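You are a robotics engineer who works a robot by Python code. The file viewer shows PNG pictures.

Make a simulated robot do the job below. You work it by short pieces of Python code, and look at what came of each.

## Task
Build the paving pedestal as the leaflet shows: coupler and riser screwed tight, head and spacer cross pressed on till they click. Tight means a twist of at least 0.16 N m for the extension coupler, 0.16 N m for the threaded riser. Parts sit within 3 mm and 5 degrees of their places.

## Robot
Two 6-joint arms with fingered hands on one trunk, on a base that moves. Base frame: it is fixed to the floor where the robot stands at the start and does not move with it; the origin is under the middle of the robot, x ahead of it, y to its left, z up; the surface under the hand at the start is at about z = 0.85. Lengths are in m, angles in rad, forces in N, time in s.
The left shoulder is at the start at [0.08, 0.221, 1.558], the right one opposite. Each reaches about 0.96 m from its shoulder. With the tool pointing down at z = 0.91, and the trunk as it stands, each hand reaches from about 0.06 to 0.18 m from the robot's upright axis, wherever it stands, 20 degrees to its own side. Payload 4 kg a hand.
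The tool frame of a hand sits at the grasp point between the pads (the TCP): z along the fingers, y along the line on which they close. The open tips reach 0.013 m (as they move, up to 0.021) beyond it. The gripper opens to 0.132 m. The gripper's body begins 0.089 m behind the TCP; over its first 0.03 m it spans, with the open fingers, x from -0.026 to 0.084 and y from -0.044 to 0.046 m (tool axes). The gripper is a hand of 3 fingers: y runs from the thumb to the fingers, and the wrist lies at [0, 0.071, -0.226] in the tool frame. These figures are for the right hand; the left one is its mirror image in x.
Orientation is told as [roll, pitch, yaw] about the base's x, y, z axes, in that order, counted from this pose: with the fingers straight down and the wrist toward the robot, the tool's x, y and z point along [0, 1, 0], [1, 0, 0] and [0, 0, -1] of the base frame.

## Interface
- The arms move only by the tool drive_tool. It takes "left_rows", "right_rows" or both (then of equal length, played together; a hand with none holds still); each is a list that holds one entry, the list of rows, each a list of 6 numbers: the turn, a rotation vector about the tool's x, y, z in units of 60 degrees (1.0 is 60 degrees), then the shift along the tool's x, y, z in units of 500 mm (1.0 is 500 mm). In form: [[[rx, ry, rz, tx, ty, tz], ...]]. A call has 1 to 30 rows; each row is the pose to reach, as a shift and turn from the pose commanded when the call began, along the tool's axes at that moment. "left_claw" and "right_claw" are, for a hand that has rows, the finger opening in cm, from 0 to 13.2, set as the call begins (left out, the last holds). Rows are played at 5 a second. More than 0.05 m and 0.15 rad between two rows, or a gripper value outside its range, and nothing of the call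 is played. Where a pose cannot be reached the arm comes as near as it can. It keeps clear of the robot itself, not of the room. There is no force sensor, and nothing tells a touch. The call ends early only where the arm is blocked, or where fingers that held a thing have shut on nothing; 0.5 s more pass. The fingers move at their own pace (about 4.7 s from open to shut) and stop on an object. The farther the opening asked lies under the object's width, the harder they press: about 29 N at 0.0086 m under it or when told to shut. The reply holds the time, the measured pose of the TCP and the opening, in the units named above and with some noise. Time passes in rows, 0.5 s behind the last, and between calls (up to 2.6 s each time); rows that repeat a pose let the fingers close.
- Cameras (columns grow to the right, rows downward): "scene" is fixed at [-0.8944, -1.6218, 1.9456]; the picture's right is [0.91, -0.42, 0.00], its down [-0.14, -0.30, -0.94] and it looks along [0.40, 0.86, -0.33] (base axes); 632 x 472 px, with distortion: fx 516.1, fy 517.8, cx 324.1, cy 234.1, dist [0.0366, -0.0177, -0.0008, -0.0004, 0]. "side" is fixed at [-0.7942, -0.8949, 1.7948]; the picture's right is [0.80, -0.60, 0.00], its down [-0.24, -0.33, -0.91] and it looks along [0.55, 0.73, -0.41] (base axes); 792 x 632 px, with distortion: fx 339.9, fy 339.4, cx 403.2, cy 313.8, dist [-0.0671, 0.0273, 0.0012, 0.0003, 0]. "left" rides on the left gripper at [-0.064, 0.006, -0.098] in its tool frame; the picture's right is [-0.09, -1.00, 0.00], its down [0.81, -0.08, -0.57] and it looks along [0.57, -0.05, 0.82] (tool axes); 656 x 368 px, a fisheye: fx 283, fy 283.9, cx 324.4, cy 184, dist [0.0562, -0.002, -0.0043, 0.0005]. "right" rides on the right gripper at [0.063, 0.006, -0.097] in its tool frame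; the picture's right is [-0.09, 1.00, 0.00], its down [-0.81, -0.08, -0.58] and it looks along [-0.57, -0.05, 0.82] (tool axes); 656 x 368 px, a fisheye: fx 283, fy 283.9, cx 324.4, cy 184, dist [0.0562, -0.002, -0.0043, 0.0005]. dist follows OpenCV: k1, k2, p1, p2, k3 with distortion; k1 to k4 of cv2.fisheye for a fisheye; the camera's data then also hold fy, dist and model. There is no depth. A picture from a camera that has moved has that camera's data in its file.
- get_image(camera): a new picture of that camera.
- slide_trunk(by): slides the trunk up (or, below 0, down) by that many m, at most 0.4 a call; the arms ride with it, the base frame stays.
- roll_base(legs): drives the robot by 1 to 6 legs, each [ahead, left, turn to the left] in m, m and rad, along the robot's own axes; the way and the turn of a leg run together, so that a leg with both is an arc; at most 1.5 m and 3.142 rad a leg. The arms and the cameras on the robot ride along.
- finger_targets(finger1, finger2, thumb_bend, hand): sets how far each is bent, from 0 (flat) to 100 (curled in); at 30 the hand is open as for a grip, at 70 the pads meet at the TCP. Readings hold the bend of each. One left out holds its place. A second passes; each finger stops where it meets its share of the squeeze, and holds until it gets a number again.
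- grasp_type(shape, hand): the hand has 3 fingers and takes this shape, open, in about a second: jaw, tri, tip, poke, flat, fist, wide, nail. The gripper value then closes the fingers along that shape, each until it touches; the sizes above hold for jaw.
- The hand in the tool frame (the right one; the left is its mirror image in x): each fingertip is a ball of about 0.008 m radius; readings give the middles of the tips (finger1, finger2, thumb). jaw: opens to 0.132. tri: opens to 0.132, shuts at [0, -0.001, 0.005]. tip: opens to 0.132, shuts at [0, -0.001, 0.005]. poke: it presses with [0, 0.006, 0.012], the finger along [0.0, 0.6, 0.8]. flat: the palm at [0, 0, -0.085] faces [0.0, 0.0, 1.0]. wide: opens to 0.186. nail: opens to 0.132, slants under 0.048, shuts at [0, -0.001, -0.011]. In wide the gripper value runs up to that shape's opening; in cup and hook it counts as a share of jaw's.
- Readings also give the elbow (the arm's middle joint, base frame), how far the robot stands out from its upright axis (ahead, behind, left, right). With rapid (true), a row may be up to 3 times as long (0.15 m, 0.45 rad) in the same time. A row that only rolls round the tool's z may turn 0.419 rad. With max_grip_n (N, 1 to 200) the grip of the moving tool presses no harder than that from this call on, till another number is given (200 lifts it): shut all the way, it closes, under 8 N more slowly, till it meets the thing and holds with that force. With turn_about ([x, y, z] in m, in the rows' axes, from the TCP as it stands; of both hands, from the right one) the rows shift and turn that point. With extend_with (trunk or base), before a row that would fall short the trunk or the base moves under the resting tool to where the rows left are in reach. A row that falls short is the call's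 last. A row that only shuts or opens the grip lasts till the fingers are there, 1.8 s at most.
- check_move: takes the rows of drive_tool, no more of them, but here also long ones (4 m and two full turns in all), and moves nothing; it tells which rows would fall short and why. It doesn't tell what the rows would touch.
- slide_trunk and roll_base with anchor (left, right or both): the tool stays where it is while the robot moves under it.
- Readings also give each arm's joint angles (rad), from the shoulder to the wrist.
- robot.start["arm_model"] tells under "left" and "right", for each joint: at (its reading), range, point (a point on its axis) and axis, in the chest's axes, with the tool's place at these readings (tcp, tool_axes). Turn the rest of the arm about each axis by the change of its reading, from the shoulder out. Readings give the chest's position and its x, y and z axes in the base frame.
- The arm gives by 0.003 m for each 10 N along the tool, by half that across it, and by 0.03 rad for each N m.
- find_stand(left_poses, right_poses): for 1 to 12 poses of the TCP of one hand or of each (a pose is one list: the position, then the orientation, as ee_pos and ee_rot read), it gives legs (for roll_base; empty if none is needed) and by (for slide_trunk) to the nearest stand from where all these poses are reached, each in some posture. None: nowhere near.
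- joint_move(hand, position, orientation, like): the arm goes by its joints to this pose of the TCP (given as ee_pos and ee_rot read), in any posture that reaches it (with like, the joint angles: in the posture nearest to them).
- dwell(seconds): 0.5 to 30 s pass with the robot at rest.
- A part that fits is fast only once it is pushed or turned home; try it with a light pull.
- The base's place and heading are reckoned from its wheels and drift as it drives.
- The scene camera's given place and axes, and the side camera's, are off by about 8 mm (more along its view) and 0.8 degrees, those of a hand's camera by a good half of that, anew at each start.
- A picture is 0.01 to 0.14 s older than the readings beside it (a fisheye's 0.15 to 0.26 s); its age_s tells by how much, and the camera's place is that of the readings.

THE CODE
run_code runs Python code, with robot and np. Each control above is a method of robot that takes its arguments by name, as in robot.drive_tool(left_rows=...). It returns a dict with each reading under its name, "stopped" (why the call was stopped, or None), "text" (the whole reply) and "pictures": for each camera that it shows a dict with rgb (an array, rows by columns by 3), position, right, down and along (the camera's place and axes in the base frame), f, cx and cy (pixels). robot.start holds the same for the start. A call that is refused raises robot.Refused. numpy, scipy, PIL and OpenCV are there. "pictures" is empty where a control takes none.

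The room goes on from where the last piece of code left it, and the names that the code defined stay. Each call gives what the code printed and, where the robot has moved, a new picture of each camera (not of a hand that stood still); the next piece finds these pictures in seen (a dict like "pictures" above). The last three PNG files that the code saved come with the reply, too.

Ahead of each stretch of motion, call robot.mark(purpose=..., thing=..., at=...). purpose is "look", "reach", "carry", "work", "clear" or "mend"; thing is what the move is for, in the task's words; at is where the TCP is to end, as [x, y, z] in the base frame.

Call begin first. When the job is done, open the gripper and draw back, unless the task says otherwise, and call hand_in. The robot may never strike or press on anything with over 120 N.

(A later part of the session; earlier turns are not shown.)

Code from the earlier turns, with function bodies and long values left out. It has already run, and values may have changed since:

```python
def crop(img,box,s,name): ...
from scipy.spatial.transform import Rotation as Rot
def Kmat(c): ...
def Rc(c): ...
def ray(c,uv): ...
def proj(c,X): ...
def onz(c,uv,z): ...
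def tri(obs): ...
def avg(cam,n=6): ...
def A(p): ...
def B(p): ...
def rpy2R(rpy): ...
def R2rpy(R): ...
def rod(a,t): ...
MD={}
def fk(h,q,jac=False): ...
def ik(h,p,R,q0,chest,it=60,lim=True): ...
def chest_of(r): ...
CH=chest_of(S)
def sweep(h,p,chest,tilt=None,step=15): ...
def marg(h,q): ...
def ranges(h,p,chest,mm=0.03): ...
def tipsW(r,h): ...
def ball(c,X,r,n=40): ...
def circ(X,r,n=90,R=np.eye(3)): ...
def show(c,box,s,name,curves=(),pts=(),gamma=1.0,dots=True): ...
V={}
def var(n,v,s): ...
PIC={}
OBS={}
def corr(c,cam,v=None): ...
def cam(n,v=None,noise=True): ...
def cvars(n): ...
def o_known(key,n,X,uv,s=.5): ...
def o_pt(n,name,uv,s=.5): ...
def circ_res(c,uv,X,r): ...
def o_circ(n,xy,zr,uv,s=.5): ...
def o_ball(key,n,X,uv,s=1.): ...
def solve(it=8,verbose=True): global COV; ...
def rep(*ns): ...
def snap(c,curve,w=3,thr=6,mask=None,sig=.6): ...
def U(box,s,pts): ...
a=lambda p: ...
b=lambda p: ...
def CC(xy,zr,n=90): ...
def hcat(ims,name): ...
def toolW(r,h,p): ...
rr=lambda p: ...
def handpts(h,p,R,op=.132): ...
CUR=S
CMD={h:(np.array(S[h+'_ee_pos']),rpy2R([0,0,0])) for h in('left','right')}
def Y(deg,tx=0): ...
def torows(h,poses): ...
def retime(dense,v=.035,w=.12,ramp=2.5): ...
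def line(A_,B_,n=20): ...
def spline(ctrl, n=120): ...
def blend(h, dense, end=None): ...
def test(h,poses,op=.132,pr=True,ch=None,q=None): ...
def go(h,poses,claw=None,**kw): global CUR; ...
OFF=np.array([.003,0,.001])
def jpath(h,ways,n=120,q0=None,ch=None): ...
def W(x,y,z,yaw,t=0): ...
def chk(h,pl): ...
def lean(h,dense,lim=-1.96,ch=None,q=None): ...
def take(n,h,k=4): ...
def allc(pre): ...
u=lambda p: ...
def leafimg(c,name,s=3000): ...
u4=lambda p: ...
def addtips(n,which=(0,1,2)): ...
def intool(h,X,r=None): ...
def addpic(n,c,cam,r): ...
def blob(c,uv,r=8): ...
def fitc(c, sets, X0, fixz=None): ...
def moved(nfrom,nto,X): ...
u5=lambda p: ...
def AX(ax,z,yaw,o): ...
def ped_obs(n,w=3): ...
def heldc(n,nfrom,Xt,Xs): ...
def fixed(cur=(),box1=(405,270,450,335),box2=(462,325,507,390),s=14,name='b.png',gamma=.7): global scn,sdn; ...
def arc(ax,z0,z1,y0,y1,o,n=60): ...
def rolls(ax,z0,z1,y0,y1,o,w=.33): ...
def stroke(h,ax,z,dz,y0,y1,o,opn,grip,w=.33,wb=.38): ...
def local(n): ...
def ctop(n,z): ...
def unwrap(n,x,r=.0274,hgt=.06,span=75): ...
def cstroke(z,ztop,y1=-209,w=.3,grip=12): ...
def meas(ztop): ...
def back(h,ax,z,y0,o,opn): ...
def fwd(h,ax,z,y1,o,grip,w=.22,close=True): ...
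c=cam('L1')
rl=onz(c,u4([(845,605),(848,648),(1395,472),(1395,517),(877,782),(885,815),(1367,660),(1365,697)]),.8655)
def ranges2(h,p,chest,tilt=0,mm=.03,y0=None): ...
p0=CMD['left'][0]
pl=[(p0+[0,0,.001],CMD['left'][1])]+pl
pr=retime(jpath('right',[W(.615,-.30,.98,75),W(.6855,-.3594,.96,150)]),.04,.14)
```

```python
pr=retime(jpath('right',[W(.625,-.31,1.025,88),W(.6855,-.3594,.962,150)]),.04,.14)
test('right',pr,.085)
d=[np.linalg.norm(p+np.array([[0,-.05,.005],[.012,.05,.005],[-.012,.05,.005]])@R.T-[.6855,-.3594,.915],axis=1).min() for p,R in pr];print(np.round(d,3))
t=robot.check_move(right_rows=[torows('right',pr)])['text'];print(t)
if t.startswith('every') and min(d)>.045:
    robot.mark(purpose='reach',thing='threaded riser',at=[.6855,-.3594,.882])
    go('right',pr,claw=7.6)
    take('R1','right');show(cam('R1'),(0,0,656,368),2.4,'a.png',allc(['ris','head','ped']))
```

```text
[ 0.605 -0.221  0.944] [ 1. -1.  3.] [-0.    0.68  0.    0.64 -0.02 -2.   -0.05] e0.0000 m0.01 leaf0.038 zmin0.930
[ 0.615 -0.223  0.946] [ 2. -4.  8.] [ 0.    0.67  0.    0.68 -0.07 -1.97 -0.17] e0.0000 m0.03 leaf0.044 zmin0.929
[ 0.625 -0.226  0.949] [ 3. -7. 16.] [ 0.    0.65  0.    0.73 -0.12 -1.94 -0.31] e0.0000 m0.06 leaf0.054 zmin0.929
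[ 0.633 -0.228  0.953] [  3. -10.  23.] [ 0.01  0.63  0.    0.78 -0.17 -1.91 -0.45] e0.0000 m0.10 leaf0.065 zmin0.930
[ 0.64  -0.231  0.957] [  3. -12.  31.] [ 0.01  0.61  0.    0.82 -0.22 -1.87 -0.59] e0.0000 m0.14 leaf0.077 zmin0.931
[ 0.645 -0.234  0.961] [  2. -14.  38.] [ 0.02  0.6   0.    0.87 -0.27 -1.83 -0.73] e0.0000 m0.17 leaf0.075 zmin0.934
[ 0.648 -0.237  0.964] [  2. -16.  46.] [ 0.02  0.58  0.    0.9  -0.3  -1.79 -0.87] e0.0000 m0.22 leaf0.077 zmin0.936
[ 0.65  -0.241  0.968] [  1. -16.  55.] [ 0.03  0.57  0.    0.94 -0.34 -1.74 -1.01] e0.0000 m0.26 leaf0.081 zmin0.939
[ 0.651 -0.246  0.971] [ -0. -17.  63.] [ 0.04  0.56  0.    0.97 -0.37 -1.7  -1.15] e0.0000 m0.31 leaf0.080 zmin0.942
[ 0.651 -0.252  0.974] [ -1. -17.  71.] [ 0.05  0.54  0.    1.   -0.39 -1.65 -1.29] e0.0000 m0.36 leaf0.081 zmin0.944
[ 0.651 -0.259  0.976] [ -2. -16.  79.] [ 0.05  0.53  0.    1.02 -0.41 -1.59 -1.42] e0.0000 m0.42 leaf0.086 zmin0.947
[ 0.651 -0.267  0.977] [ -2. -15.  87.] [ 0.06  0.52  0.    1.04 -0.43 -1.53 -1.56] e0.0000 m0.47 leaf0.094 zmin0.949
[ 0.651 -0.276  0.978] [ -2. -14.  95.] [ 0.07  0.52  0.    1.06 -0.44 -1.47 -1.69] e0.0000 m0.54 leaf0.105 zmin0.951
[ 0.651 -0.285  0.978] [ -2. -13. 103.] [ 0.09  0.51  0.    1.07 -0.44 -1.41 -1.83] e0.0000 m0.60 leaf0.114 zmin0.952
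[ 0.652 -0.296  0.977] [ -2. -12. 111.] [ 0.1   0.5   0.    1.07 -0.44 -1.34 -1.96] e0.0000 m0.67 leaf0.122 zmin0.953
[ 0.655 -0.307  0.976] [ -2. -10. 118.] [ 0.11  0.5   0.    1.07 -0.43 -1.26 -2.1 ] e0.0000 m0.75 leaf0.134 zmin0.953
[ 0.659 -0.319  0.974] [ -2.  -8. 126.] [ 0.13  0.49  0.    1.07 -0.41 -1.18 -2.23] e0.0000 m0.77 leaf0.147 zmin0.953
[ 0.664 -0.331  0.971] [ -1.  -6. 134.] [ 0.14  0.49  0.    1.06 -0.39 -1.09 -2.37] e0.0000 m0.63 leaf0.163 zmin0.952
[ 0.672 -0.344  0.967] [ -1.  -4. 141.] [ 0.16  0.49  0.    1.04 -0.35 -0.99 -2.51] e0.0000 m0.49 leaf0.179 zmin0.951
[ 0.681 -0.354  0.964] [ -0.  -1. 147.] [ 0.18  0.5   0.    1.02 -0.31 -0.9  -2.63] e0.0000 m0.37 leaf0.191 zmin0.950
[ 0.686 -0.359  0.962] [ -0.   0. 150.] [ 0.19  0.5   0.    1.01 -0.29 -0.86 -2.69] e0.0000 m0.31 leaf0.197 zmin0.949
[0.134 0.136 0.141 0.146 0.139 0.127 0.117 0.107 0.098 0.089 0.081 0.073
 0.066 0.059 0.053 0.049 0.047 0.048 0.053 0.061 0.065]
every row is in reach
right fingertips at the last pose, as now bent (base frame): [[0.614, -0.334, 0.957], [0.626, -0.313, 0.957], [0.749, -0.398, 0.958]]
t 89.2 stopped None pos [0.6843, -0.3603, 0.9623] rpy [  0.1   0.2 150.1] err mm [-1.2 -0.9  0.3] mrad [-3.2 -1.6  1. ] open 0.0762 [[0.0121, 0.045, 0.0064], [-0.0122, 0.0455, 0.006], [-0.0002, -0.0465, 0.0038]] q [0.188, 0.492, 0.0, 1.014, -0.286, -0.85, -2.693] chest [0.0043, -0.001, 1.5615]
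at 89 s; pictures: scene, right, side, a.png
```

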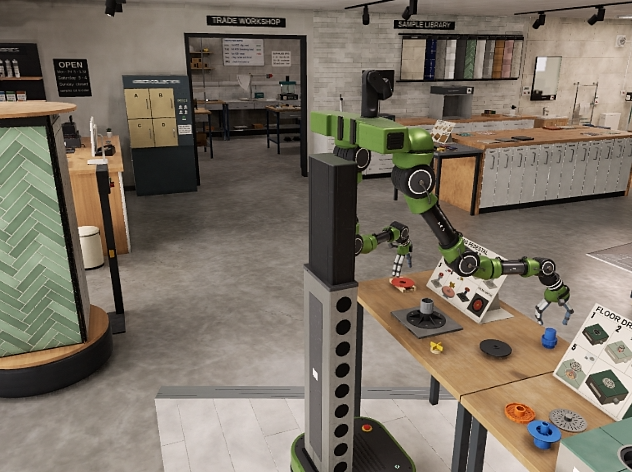

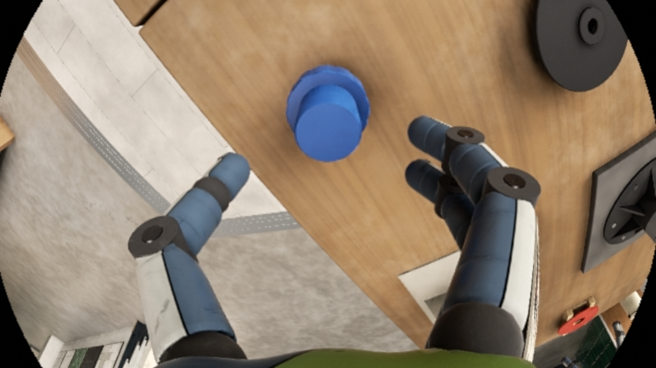

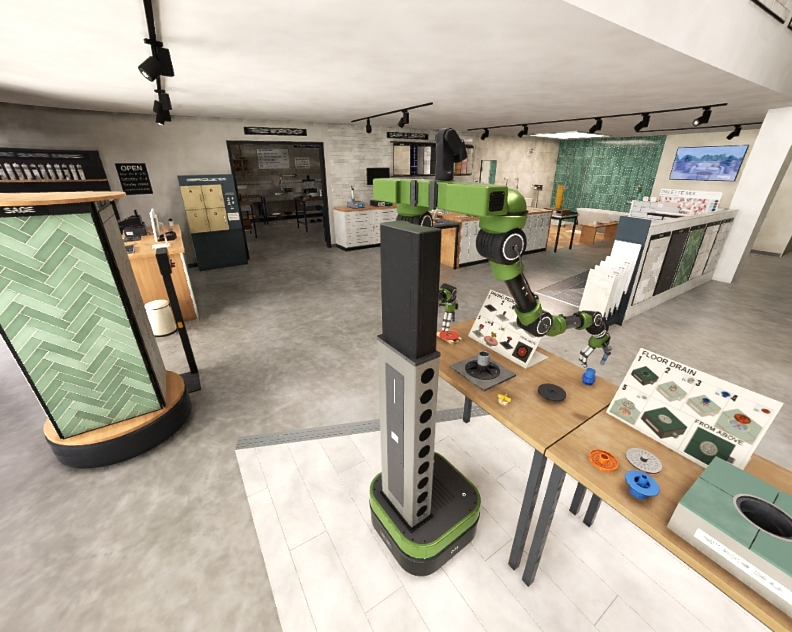

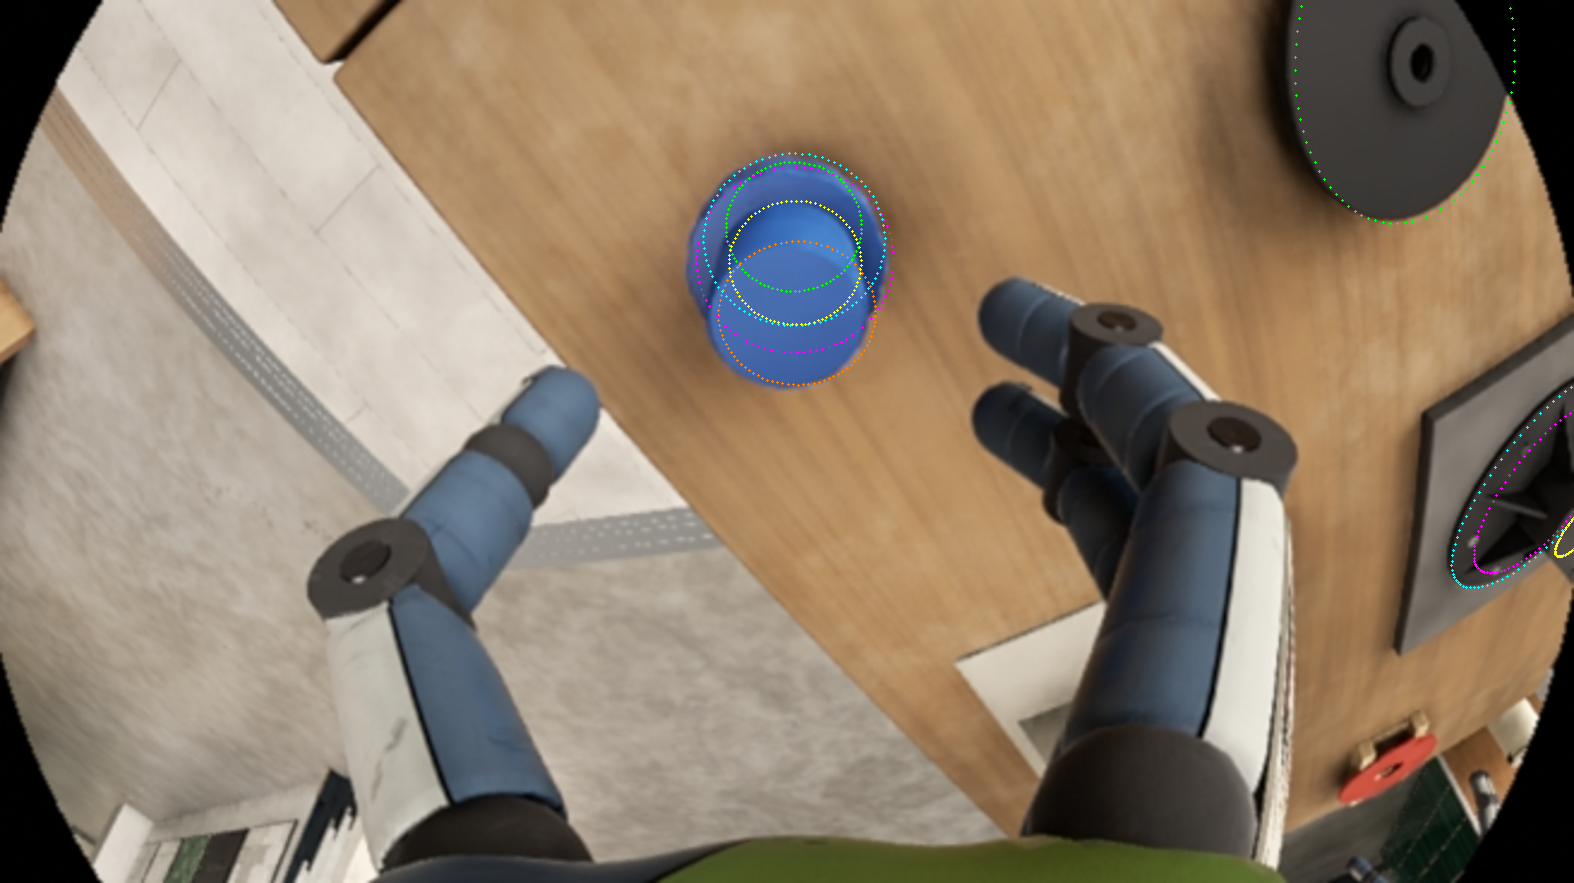

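```python
c=cam('R1')
o_pt('R1','pR',u((1434,416)),.8);o_pt('R1','pF',u((1402,654)),.8);o_pt('R1','hh',u((1421,62)),.6);o_pt('R1','s5',u((1473,541)),.8)
o_circ('R1','ris','ris_t',u([(709,320),(730,367),(790,389),(850,362),(868,315),(790,244)]),.8)
o_circ('R1','ris','ris_c',u([(687,262),(700,308),(889,258),(878,303)]),1)
o_circ('R1','head','head_o',snap(c,CC('head','head_o'),3,mask=lambda x,y:y>45 and x>560),.6)
o_circ('R1','red','red_o',snap(c,CC('red','red_o'),2.5),.8)
o_circ('L22','red','red_o',snap(cam('L22'),CC('red','red_o'),3,mask=lambda x,y:y>50),.5);o_circ('L22','red','red_i',snap(cam('L22'),CC('red','red_i'),3,mask=lambda x,y:y<108),.5)
o_pt('L22','pL',u((132,448)),.8);o_pt('L22','pF',u((520,668)),.8);o_pt('L22','lBL',u((952,509)),.8)
addtips('R1');solve(5)
o_circ('R1','ris','ris_t',snap(cam('R1'),CC('ris','ris_t'),2.5,thr=3),.5)
o_circ('R0','head','head_o',snap(cam('R0'),CC('head','head_o'),2,mask=lambda x,y:(x>205 and y>228) or (x<135 and y>190)),.6)
var('head_b',[V['hh'][2],.0165],.1);var('head_h',[V['hh'][2],.006],.1)
OBS['hh']=(['hh','head','head_b','head_h'],lambda v:np.r_[v['hh'][:2]-v['head'],v['hh'][2]-v['head_b'][0],v['hh'][2]-v['head_h'][0]]/.0002)
solve(5);rep('cam_right','pn_R1',*[n for n in V if n[:3] in('red','hea','ris')],'xc','hh')
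hcat([show(cam('R1'),(270,50,390,180),6,None,allc(['ris'])),show(cam('R1'),(520,0,640,110),6,None,allc(['head']),gamma=.5)],'a.png')
scn=corr(avg('scene',10),'scene');sdn=corr(avg('side',10),'side');leafimg(scn,'b.png',2500);leafimg(sdn,'c.png',2500)
```

```text
res ('sd0', 'pL') 2 9.2
res ('sd0', 's5') 2 9.3
res ('L0', 'red', 'red_o') 71 18.2
res cpleq 1 7.0
res ('L1', 'red', 'red_o') 37 10.8
res ('L1', 'head', 'head_o') 6 6.7
res ('L2', 'red', 'red_o') 24 6.1
res ('L2', 'cplh', 'cpl_t') 81 21.2
res ('L2', 'cplh', 'cpl_i') 90 9.9
res ('L2', 'cplh', 'cpl_s') 28 6.0
res ('L3', 'red', 'red_o') 24 6.5
res ('R1', 'red', 'red_o') 76 8.7
res ('L22', 'red', 'red_o') 67 11.5
res ('sd0', 'pL') 2 9.4
res ('sd0', 's5') 2 9.2
res ('L0', 'red', 'red_o') 71 18.2
res cpleq 1 7.0
res ('L1', 'red', 'red_o') 37 10.8
res ('L1', 'head', 'head_o') 6 6.9
res ('L2', 'red', 'red_o') 24 6.1
res ('L2', 'cplh', 'cpl_t') 81 21.2
res ('L2', 'cplh', 'cpl_i') 90 9.9
res ('L2', 'cplh', 'cpl_s') 28 6.0
res ('L3', 'red', 'red_o') 24 6.5
res ('R1', 'ris', 'ris_t') 81 15.3
res ('R1', 'red', 'red_o') 76 8.9
res ('L22', 'red', 'red_o') 67 11.5
cam_right [-0.0022  0.0028 -0.012  -0.0028  0.0024  0.0037] +- [0.5 0.5 0.7 3.  2.9 2.3]
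pn_R1 [-0.0007  0.0007  0.0002 -0.0002  0.0015 -0.0023] +- [0.9 0.9 0.9 2.5 2.7 2.2]
red [0.4627 0.3623] +- [0.6 0.6]
red_o [0.8691 0.0585] +- [0.7 0.2]
red_i [0.869  0.0172] +- [0.9 0.1]
head [ 0.4573 -0.3078] +- [0.8 0.7]
head_o [0.8703 0.0604] +- [0.9 0.4]
ris [ 0.6858 -0.3591] +- [0.9 0.8]
ris_t [0.922  0.0189] +- [1.  0.2]
ris_b [0.8505 0.0225] +- [1. 1.]
ris_c [0.8862 0.0288] +- [1.1 0.3]
ris_cb [0.8669 0.0288] +- [1.6 0.4]
ris_n [0.8862 0.019 ] +- [1.1 0.3]
head_b [0.8746 0.0165] +- [  1. 100.]
head_h [0.8746 0.006 ] +- [  1. 100.]
xc [ 0.2522 -0.2068  0.8776] +- [1.  1.2 1.1]
hh [ 0.4573 -0.3078  0.8746] +- [0.8 0.7 1. ]
at 89 s; pictures: a.png, b.png, c.png
```

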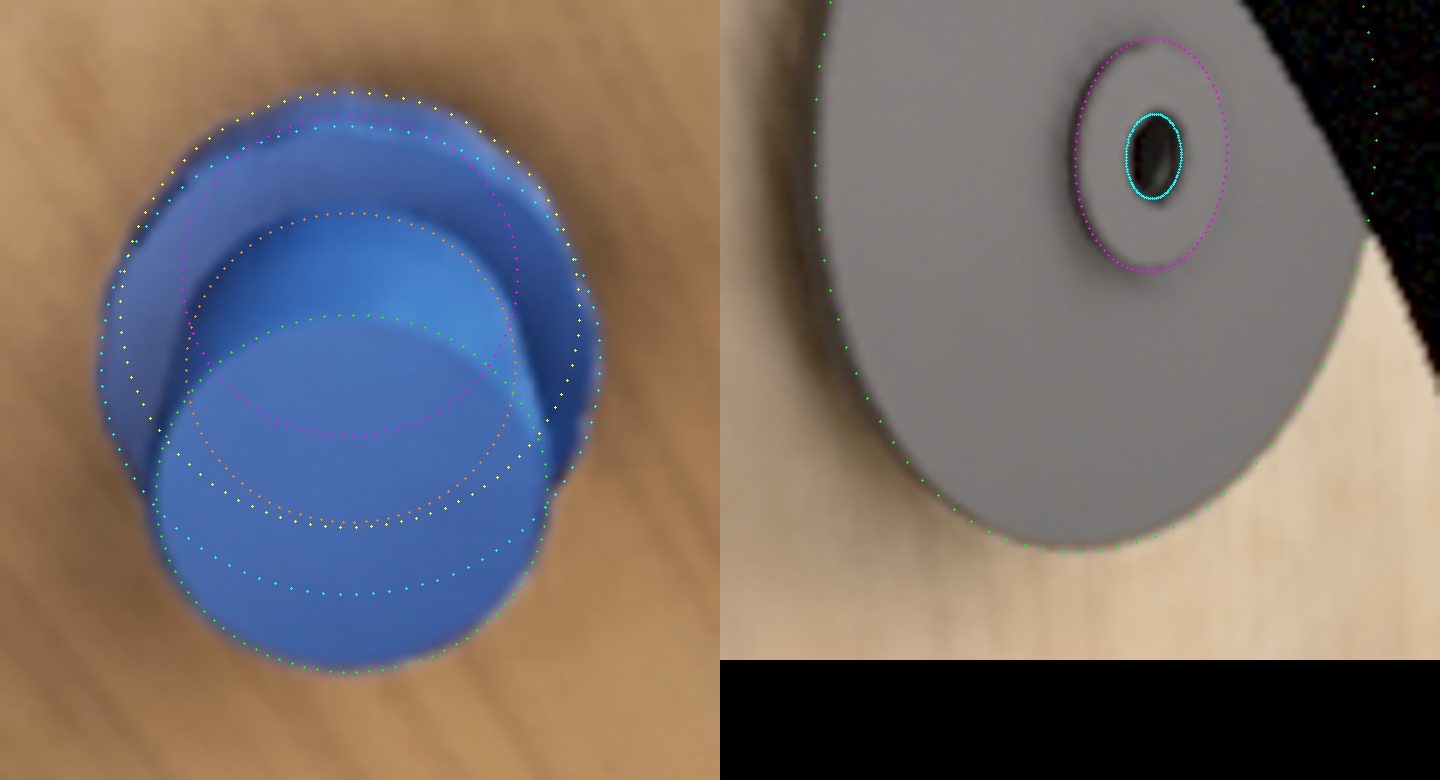

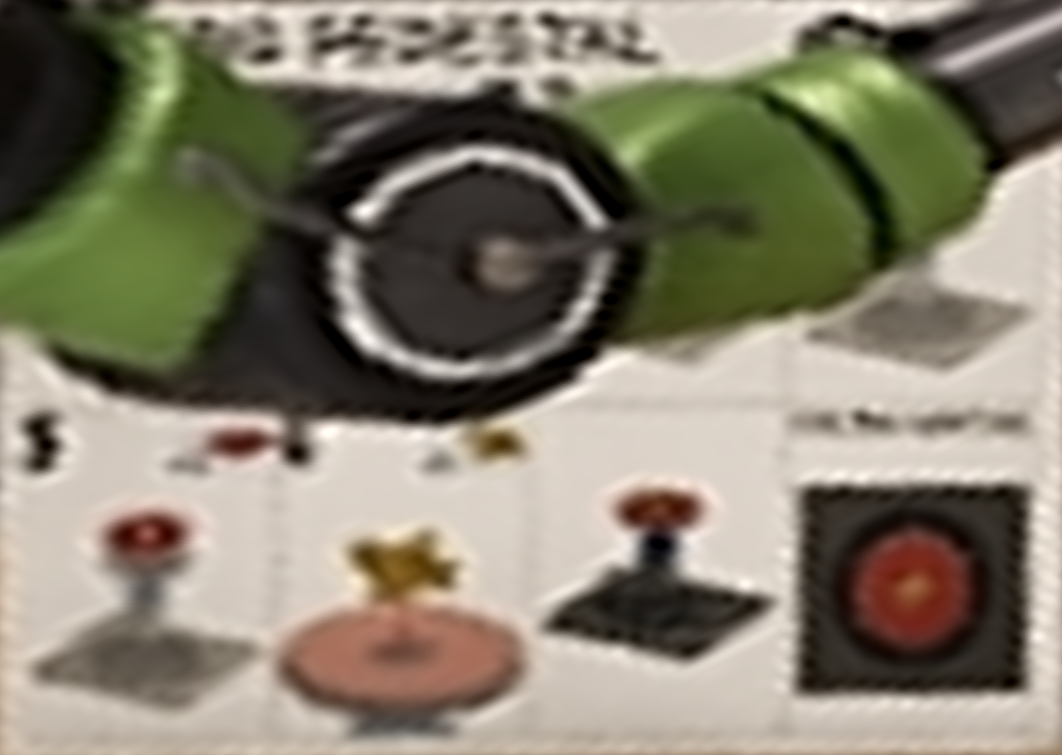

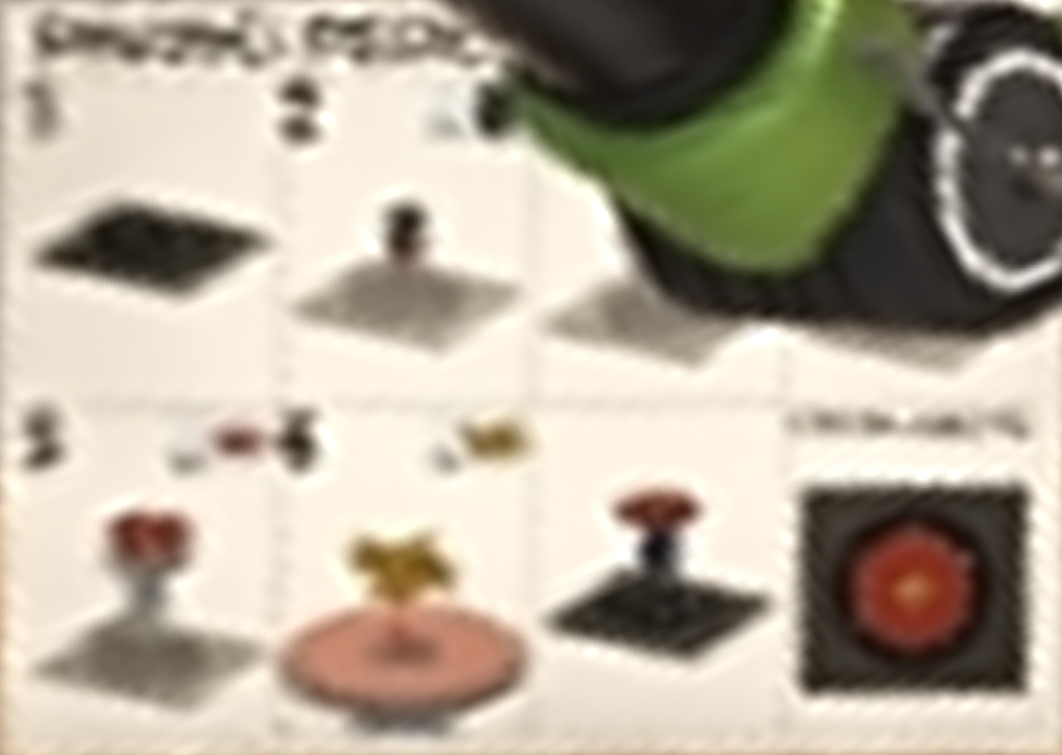

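```python
def actual(n):
    p=PIC[n];h=p['cam'];d=V['pn_'+n]
    return np.array(p['r'][h+'_ee_pos'])+d[:3],Rot.from_rotvec(d[3:]).as_matrix()@rpy2R(p['r'][h+'_ee_rot'])
off=CMD['right'][0]-actual('R1')[0]
g=np.r_[V['ris'],.8835]-Y(150)@[0,.001,0]+off*[.85,1,1];print(off,g)
pr=retime(line(CMD['right'],(g,Y(150))),.022);t=robot.check_move(right_rows=[torows('right',pr)])['text'];print(t)
if t.startswith('every'):
    go('right',pr,claw=7.2)
    take('R2','right');show(cam('R2'),(0,0,656,368),2.4,'a.png',allc(['ris','head','ped']))
```

```text
[ 0.0019  0.0002 -0.0005] [ 0.6883 -0.3594  0.883 ]
every row is in reach
right fingertips at the last pose, as now bent (base frame): [[0.642, -0.348, 0.877], [0.654, -0.327, 0.877], [0.727, -0.384, 0.879]]
t 91.0 stopped None pos [0.6867, -0.3598, 0.8828] rpy [  0.2   0.  150.1] err mm [-1.6 -0.4 -0.2] mrad [-2.6  1.5  2. ] open 0.0717 [[0.012, 0.0432, 0.0058], [-0.0126, 0.0431, 0.0053], [0.0002, -0.0449, 0.0039]] q [0.188, 0.654, 0.0, 0.487, -0.449, -0.511, -2.484] chest [0.0046, -0.001, 1.5615]
at 91 s; pictures: scene, right, side, a.png
```

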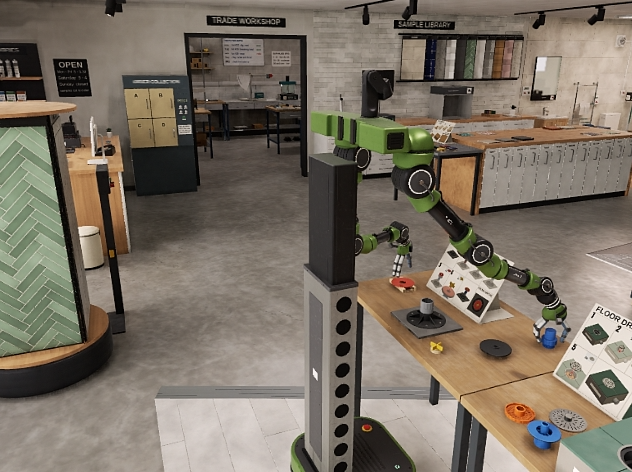

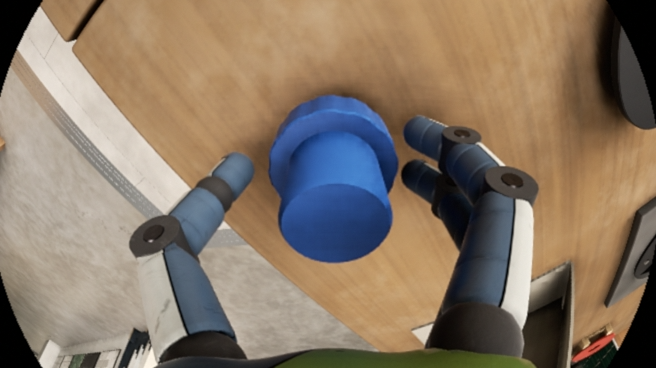

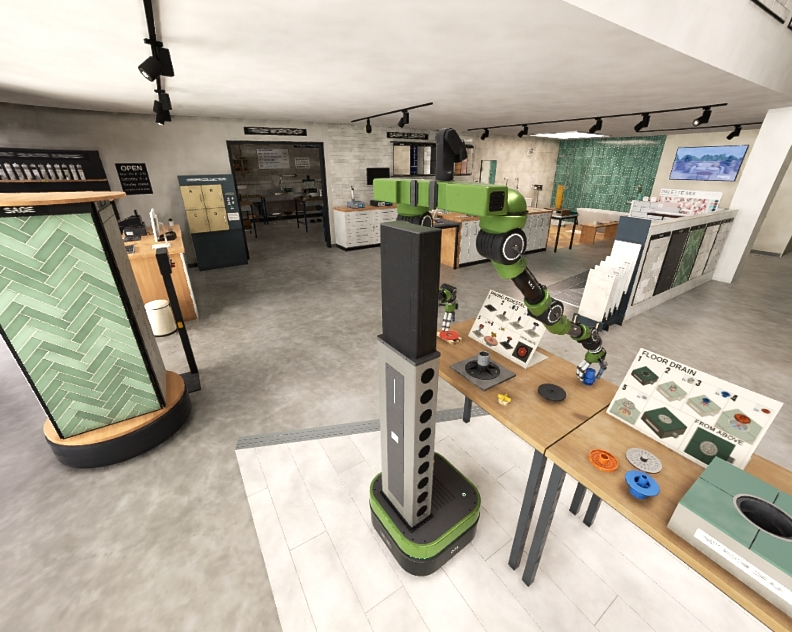

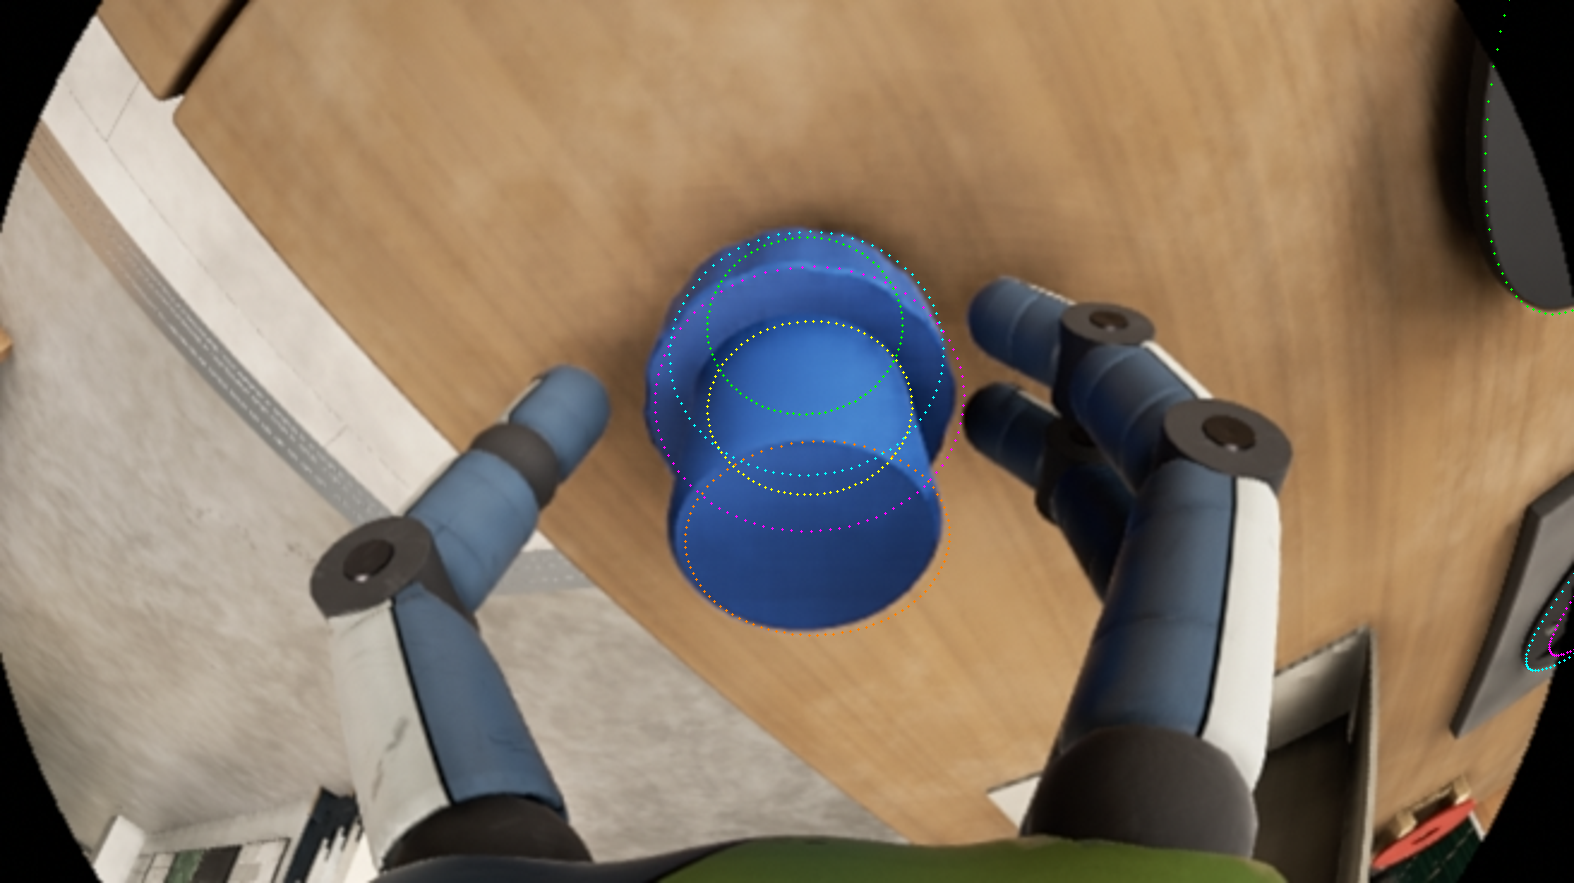

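```python
c=cam('R2')
o_circ('R2','ris','ris_t',u([(672,535),(720,605),(805,631),(900,595),(942,525),(805,441),(720,468),(890,457)]),.7)
o_circ('R2','ris','ris_c',u([(645,400),(957,398),(800,264),(665,462),(940,455)]),1.2)
o_circ('R2','ris','ris_cb',u([(800,228),(740,243),(865,243)]),1.2)
o_pt('R2','pR',u((1537,510)),1);o_pt('R2','pF',u((1458,735)),1)
o_circ('R2','head','head_o',snap(c,CC('head','head_o'),3,mask=lambda x,y:y>115 and x>630),.6)
addtips('R2');solve(4,False)
o_circ('R2','ris','ris_t',snap(cam('R2'),CC('ris','ris_t'),2.5,thr=3),.5);solve(3,False)
rep('cam_right','pn_R2',*[n for n in V if n[:3] in('ris',)])
pa,Ra=actual('R2');print('riser in tool',(np.r_[V['ris'],V['ris_t'][0]]-pa)@Ra,(np.r_[V['ris'],.8505]-pa)@Ra)
go('right',[CMD['right']],claw=0,max_grip_n=12)
take('R3','right')
def rtop(n,X,w=(6,3)):
    c=cam(n);x=np.array(X,float);r_=V['ris_t'][1]
    for k in w:x,e=fitc(c,[(snap(c,circ(x,r_),k,thr=3),0,r_)],x)
    print(n,'riser top',x,e);return x
xr3=rtop('R3',np.r_[V['ris'],.922]);print(intool('right',xr3))
if .045<CUR['right_opening']<.06:
    robot.mark(purpose='carry',thing='threaded riser',at=[.354,.008,.978])
    z0=CUR['chest position'][2];r=robot.slide_trunk(by=.025);CUR=r;print(r['text'])
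```

```text
cam_right [-0.002   0.0023 -0.0119 -0.0002  0.0027  0.0032] +- [0.4 0.5 0.7 2.8 2.5 2. ]
pn_R2 [-0.0008  0.0007  0.0008  0.0028 -0.0012 -0.0012] +- [0.7 0.7 0.7 2.5 2.5 2. ]
ris [ 0.6861 -0.3593] +- [0.7 0.7]
ris_t [0.9218 0.0189] +- [0.8 0.1]
ris_b [0.8503 0.0225] +- [1. 1.]
ris_c [0.886 0.029] +- [1.  0.3]
ris_cb [0.8668 0.029 ] +- [1.4 0.3]
ris_n [0.886  0.0189] +- [1.  0.2]
riser in tool [ 0.0001 -0.0003 -0.0382] [ 0.0001 -0.0003  0.0331]
t 92.7 stopped None pos [0.6867, -0.3599, 0.8827] rpy [  0.2   0.  150.1] err mm [-1.6 -0.5 -0.3] mrad [-2.6  1.5  2. ] open 0.0512 [[0.0118, 0.034, 0.0045], [-0.0123, 0.0336, 0.0052], [0.0003, -0.0344, 0.0037]] q [0.188, 0.654, 0.0, 0.485, -0.45, -0.51, -2.484] chest [0.0046, -0.001, 1.5615]
R3 riser top [ 0.688  -0.3602  0.9213] 0.57
[-0.0003 -0.0013 -0.0386]
t: 93.6
left_ee_pos: [0.4608, 0.3617, 0.9634]
left_ee_rot: [0.002, -0.001, -2.63]
left_opening: 0.1316
left_shape: jaw
left_bend: [30.0, 30.0, 22.0]
left_fingertips: [[-0.0118, 0.0735, 0.0052], [0.0119, 0.0739, 0.0059], [-0.0007, -0.0762, 0.0035]]
left_joint angles: [0.328, -0.124, 0.0, 1.745, -0.141, -0.934, -2.915]
left_elbow: [0.072, 0.2182, 1.208]
right_ee_pos: [0.6859, -0.361, 0.9071]
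right_ee_rot: [0.003, 0.0, 2.62]
right_opening: 0.0512
right_shape: jaw
right_bend: [54.0, 54.0, 54.0]
right_fingertips: [[0.0118, 0.034, 0.0045], [-0.0123, 0.0336, 0.0052], [0.0003, -0.0344, 0.0037]]
right_joint angles: [0.188, 0.653, 0.0, 0.485, -0.45, -0.51, -2.484]
right_elbow: [0.3315, -0.2702, 1.3107]
trunk travel left (down, up): [-0.836, 0.004]
robot x, y, heading: [0.0014, -0.0021, -0.002]
stands out: [0.753, 0.29, 0.442, 0.439]
chest position: [0.0037, 0.0007, 1.5885]
chest axes: [[1.0, 0.0, -0.0021], [0.0, 1.0, 0.0001], [0.0021, -0.0001, 1.0]]
at 94 s; pictures: scene, right, left, side
```

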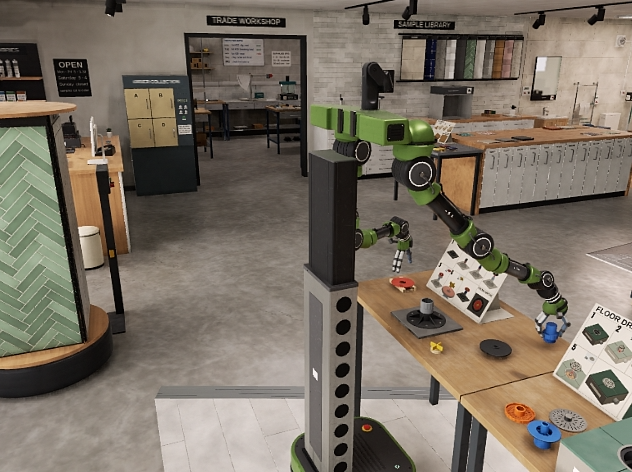

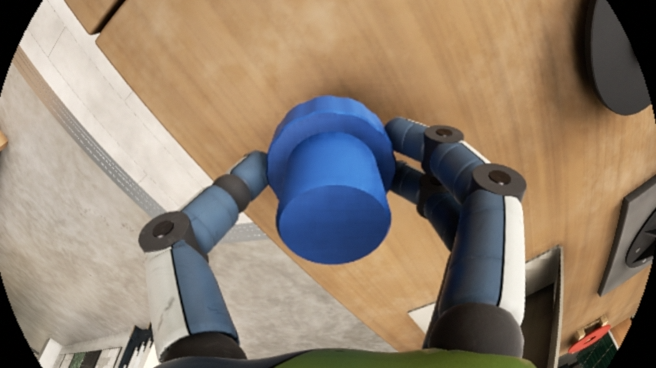

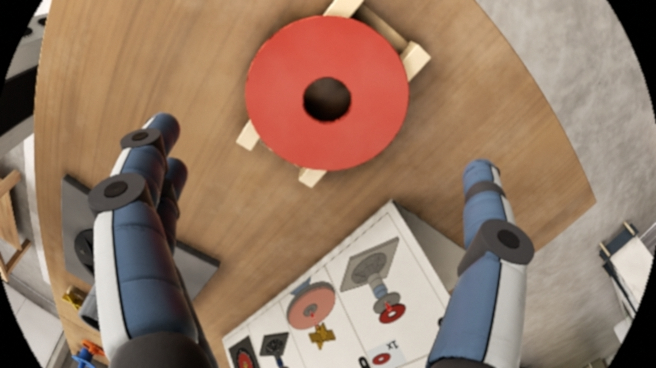

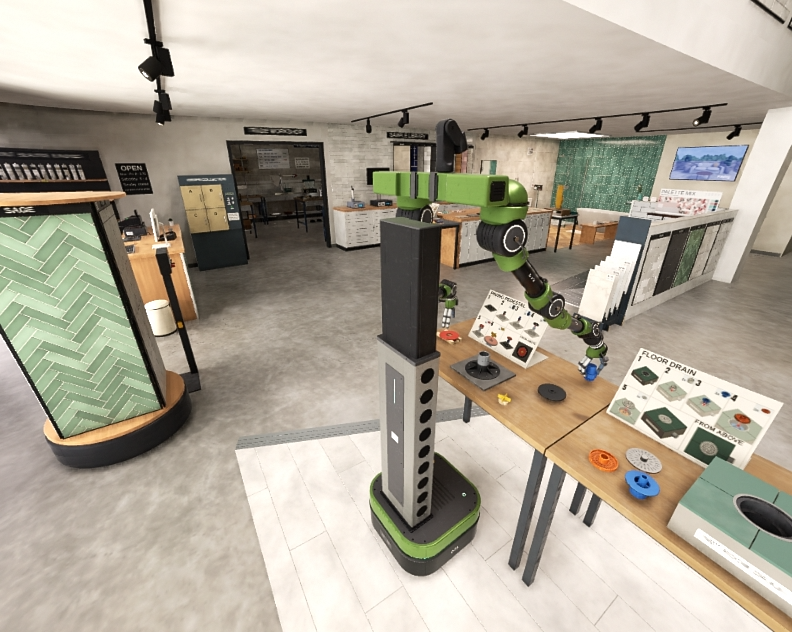

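```python
for h in CMD:CMD[h]=(CMD[h][0]+[0,0,.025],CMD[h][1])
take('L23','left')
p0=CMD['right'][0]
pr=retime(blend('right',spline([[*p0,150,0],[.60,-.31,.99,158,0],[.42,-.12,1.035,187,0],[.355,.0085,1.022,211,0]])),.04,.13)
test('right',pr,.055);t=robot.check_move(right_rows=[torows('right',pr)])['text'];print(t)
if t.startswith('every'):
    go('right',pr)
    take('R4','right');show(cam('R4'),(0,0,656,368),2.4,'a.png',allc(['head','ped'])+[circ([.3537,.0078,.9519],.0271)],gamma=.7)
```

```text
[ 0.678 -0.353  0.918] [  0.   0. 151.] [ 0.18  0.56  0.    0.69 -0.37 -0.61 -2.58] e0.0000 m0.42 leaf0.203 zmin0.905
[ 0.656 -0.34   0.936] [  0.   0. 153.] [ 0.17  0.42  0.    0.97 -0.29 -0.74 -2.7 ] e0.0000 m0.31 leaf0.185 zmin0.923
[ 0.628 -0.321  0.957] [  0.   0. 156.] [ 0.15  0.3   0.    1.21 -0.23 -0.85 -2.78] e0.0000 m0.22 leaf0.168 zmin0.944
[ 0.6   -0.299  0.975] [  0.   0. 160.] [ 0.12  0.2   0.    1.41 -0.19 -0.93 -2.84] e0.0000 m0.16 leaf0.157 zmin0.962
[ 0.572 -0.275  0.99 ] [  0.   0. 163.] [ 0.08  0.11  0.    1.56 -0.16 -0.99 -2.89] e0.0000 m0.11 leaf0.150 zmin0.977
[ 0.545 -0.25   1.002] [  0.   0. 167.] [ 0.03  0.03  0.    1.69 -0.14 -1.04 -2.92] e0.0000 m0.08 leaf0.150 zmin0.989
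[ 0.517 -0.223  1.011] [  0.   0. 171.] [-0.02 -0.04  0.    1.8  -0.13 -1.07 -2.95] e0.0000 m0.06 leaf0.131 zmin0.998
[ 0.491 -0.194  1.017] [  0.   0. 176.] [-0.09 -0.11  0.    1.89 -0.12 -1.09 -2.96] e0.0000 m0.05 leaf0.121 zmin1.004
[ 0.465 -0.164  1.022] [   0.    0. -179.] [-0.18 -0.17  0.    1.96 -0.12 -1.1  -2.96] e0.0000 m0.04 leaf0.123 zmin1.009
[ 0.441 -0.133  1.025] [   0.    0. -174.] [-0.27 -0.21  0.    2.01 -0.12 -1.11 -2.95] e0.0000 m0.05 leaf0.135 zmin1.012
[ 0.419 -0.101  1.027] [   0.    0. -169.] [-0.38 -0.24  0.    2.04 -0.13 -1.11 -2.94] e0.0000 m0.06 leaf0.156 zmin1.014
[ 0.397 -0.067  1.027] [   0.    0. -163.] [-0.49 -0.26  0.    2.06 -0.14 -1.11 -2.93] e0.0000 m0.07 leaf0.178 zmin1.014
[ 0.377 -0.033  1.025] [   0.    0. -157.] [-0.61 -0.27  0.    2.05 -0.14 -1.11 -2.92] e0.0000 m0.08 leaf0.198 zmin1.012
[ 0.362 -0.006  1.023] [   0.    0. -152.] [-0.69 -0.26  0.    2.04 -0.14 -1.1  -2.92] e0.0000 m0.08 leaf0.214 zmin1.010
[0.355 0.009 1.022] [   0.    0. -149.] [-0.74 -0.25  0.    2.03 -0.14 -1.1  -2.93] e0.0000 m0.08 leaf0.221 zmin1.009
every row is in reach
right fingertips at the last pose, as now bent (base frame): [[0.331, -0.02, 1.018], [0.319, 0.0, 1.018], [0.383, 0.025, 1.019]]
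t 97.2 stopped None pos [0.3547, 0.0095, 1.0232] rpy [   0.1   -0.1 -149.1] err mm [-0.3  1.   1.2] mrad [-2.2 -0.2 -2.5] open 0.0512 [[0.0118, 0.034, 0.0045], [-0.0123, 0.0336, 0.0052], [0.0003, -0.0344, 0.0037]] q [-0.74, -0.248, 0.0, 2.026, -0.147, -1.094, -2.922] chest [0.0026, 0.0007, 1.5877]
at 97 s; pictures: scene, right, side, a.png
```

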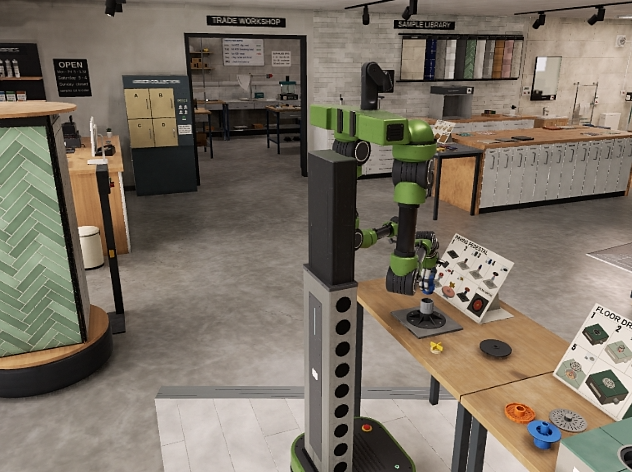

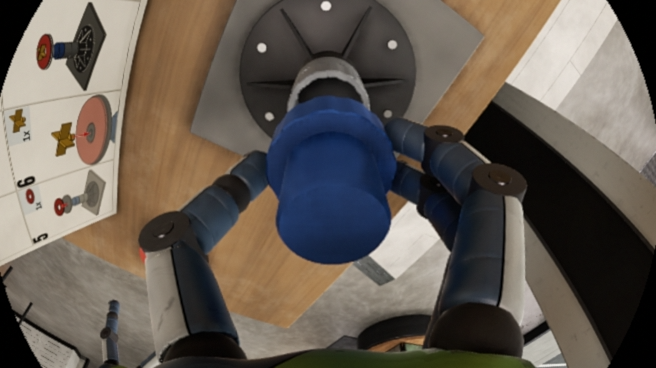

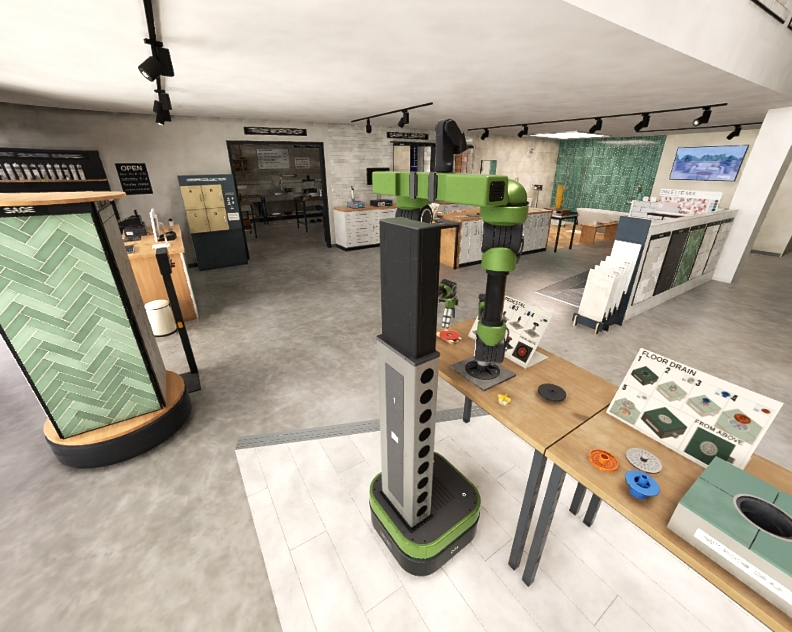

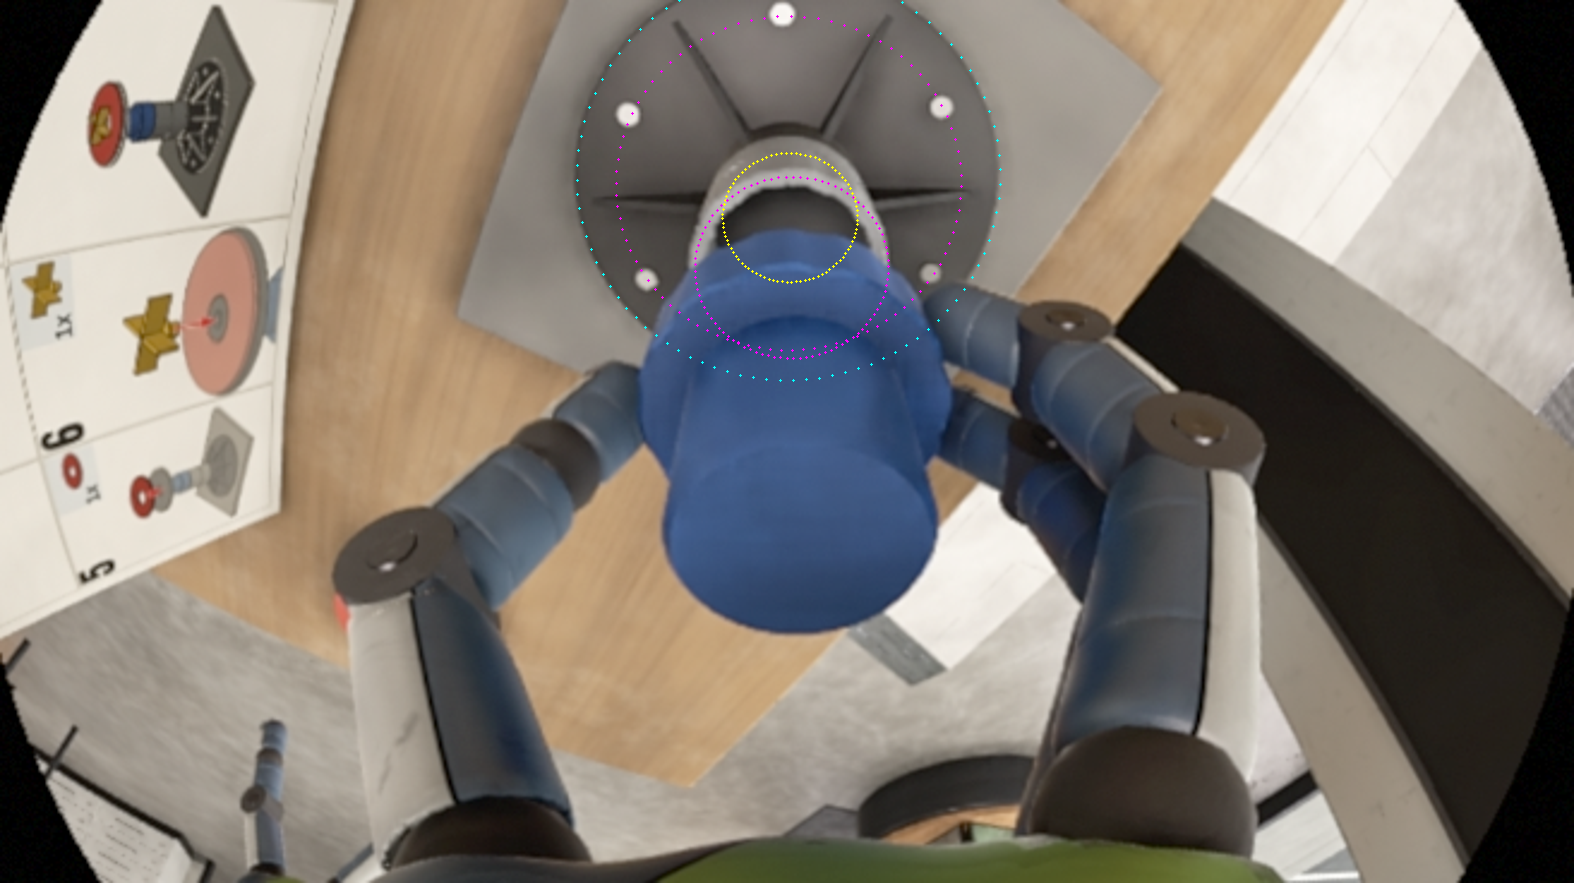

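```python
c=cam('R4')
for p in [(628,114),(941,106),(646,279),(931,273),(782,14)]:
    uv=u(p);k=np.argmin([np.linalg.norm(proj(c,V['s%d'%i])-uv) for i in range(6)]);o_pt('R4','s%d'%k,blob(c,uv,7) if p[1]>30 else uv,.3 if p[1]>30 else .5)
for n,p in [('pN',(1163,89)),('pF',(457,317)),('lBL',(281,512))]:o_pt('R4',n,u(p),.7)
o_circ('R4','ped','ped_d',snap(c,CC('ped','ped_d',150),4,mask=lambda x,y:y<112),.5)
var('ped_ct',[.9519,.0271],[.0008,.0003]);var('ped_ci',[.9519,.023],[.0008,.0003])
o_circ('R4','ped','ped_ci',snap(c,CC('ped','ped_ci'),3,mask=lambda x,y:y<97),.5)
o_circ('L23','red','red_o',snap(cam('L23'),CC('red','red_o'),3,mask=lambda x,y:y>50),.5)
solve(4,False);rep('cam_right','pn_R4','ped','ped_ci','red_o')
Xt=moved('R3','R4',xr3);Xb=moved('R3','R4',xr3-[0,0,.0715]);print('rigid',Xt,Xb);xr4=rtop('R4',Xt)
c=cam('R4')
print('collar',fitc(c,[(snap(c,circ(xr4-[0,0,.055],.029),3,mask=lambda x,y:y<118,thr=3),0,.029)],xr4,fixz=xr4[2]-.055))
c=cam('R2');x_=np.r_[V['ris'],.9218];print('ref',x_,fitc(c,[(snap(c,circ(x_-[0,0,.055],.029),3,mask=lambda x,y:y<118,thr=3),0,.029)],x_,fixz=x_[2]-.055))
c=cam('R4');print('coupler',fitc(c,[(snap(c,CC('ped','ped_ci'),3,mask=lambda x,y:y<97),0,.023)],np.r_[V['ped'],.952],fixz=.952))
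fixed([circ(xr4-[0,0,.055],.029,30),circ(xr4-[0,0,.0715],.022,30),CC('ped','ped_ct',30)],box1=(405,255,450,320),box2=(462,310,507,375));leafimg(scn,'c.png',2500)
```

```text
cam_right [-0.002   0.0022 -0.0117 -0.0001  0.0029  0.0022] +- [0.4 0.4 0.7 2.4 2.1 1.8]
pn_R4 [-0.0007  0.0004 -0.0003 -0.0006  0.0005 -0.0022] +- [0.6 0.6 0.7 2.4 2.2 2.2]
ped [0.3542 0.0071] +- [0.5 0.5]
ped_ci [0.9516 0.0233] +- [0.7 0.2]
red_o [0.8692 0.0585] +- [0.7 0.2]
rigid [0.353  0.0087 1.0608] [0.3528 0.0085 0.9893]
R4 riser top [0.3531 0.0083 1.0611] 0.87
collar (array([0.3534, 0.0082, 1.0061]), np.float64(0.68))
ref [ 0.686  -0.3594  0.9218] (array([ 0.6861, -0.3594,  0.8668]), np.float64(0.5))
coupler (array([0.3542, 0.0067, 0.952 ]), np.float64(0.42))
at 97 s; pictures: b.png, c.png
```

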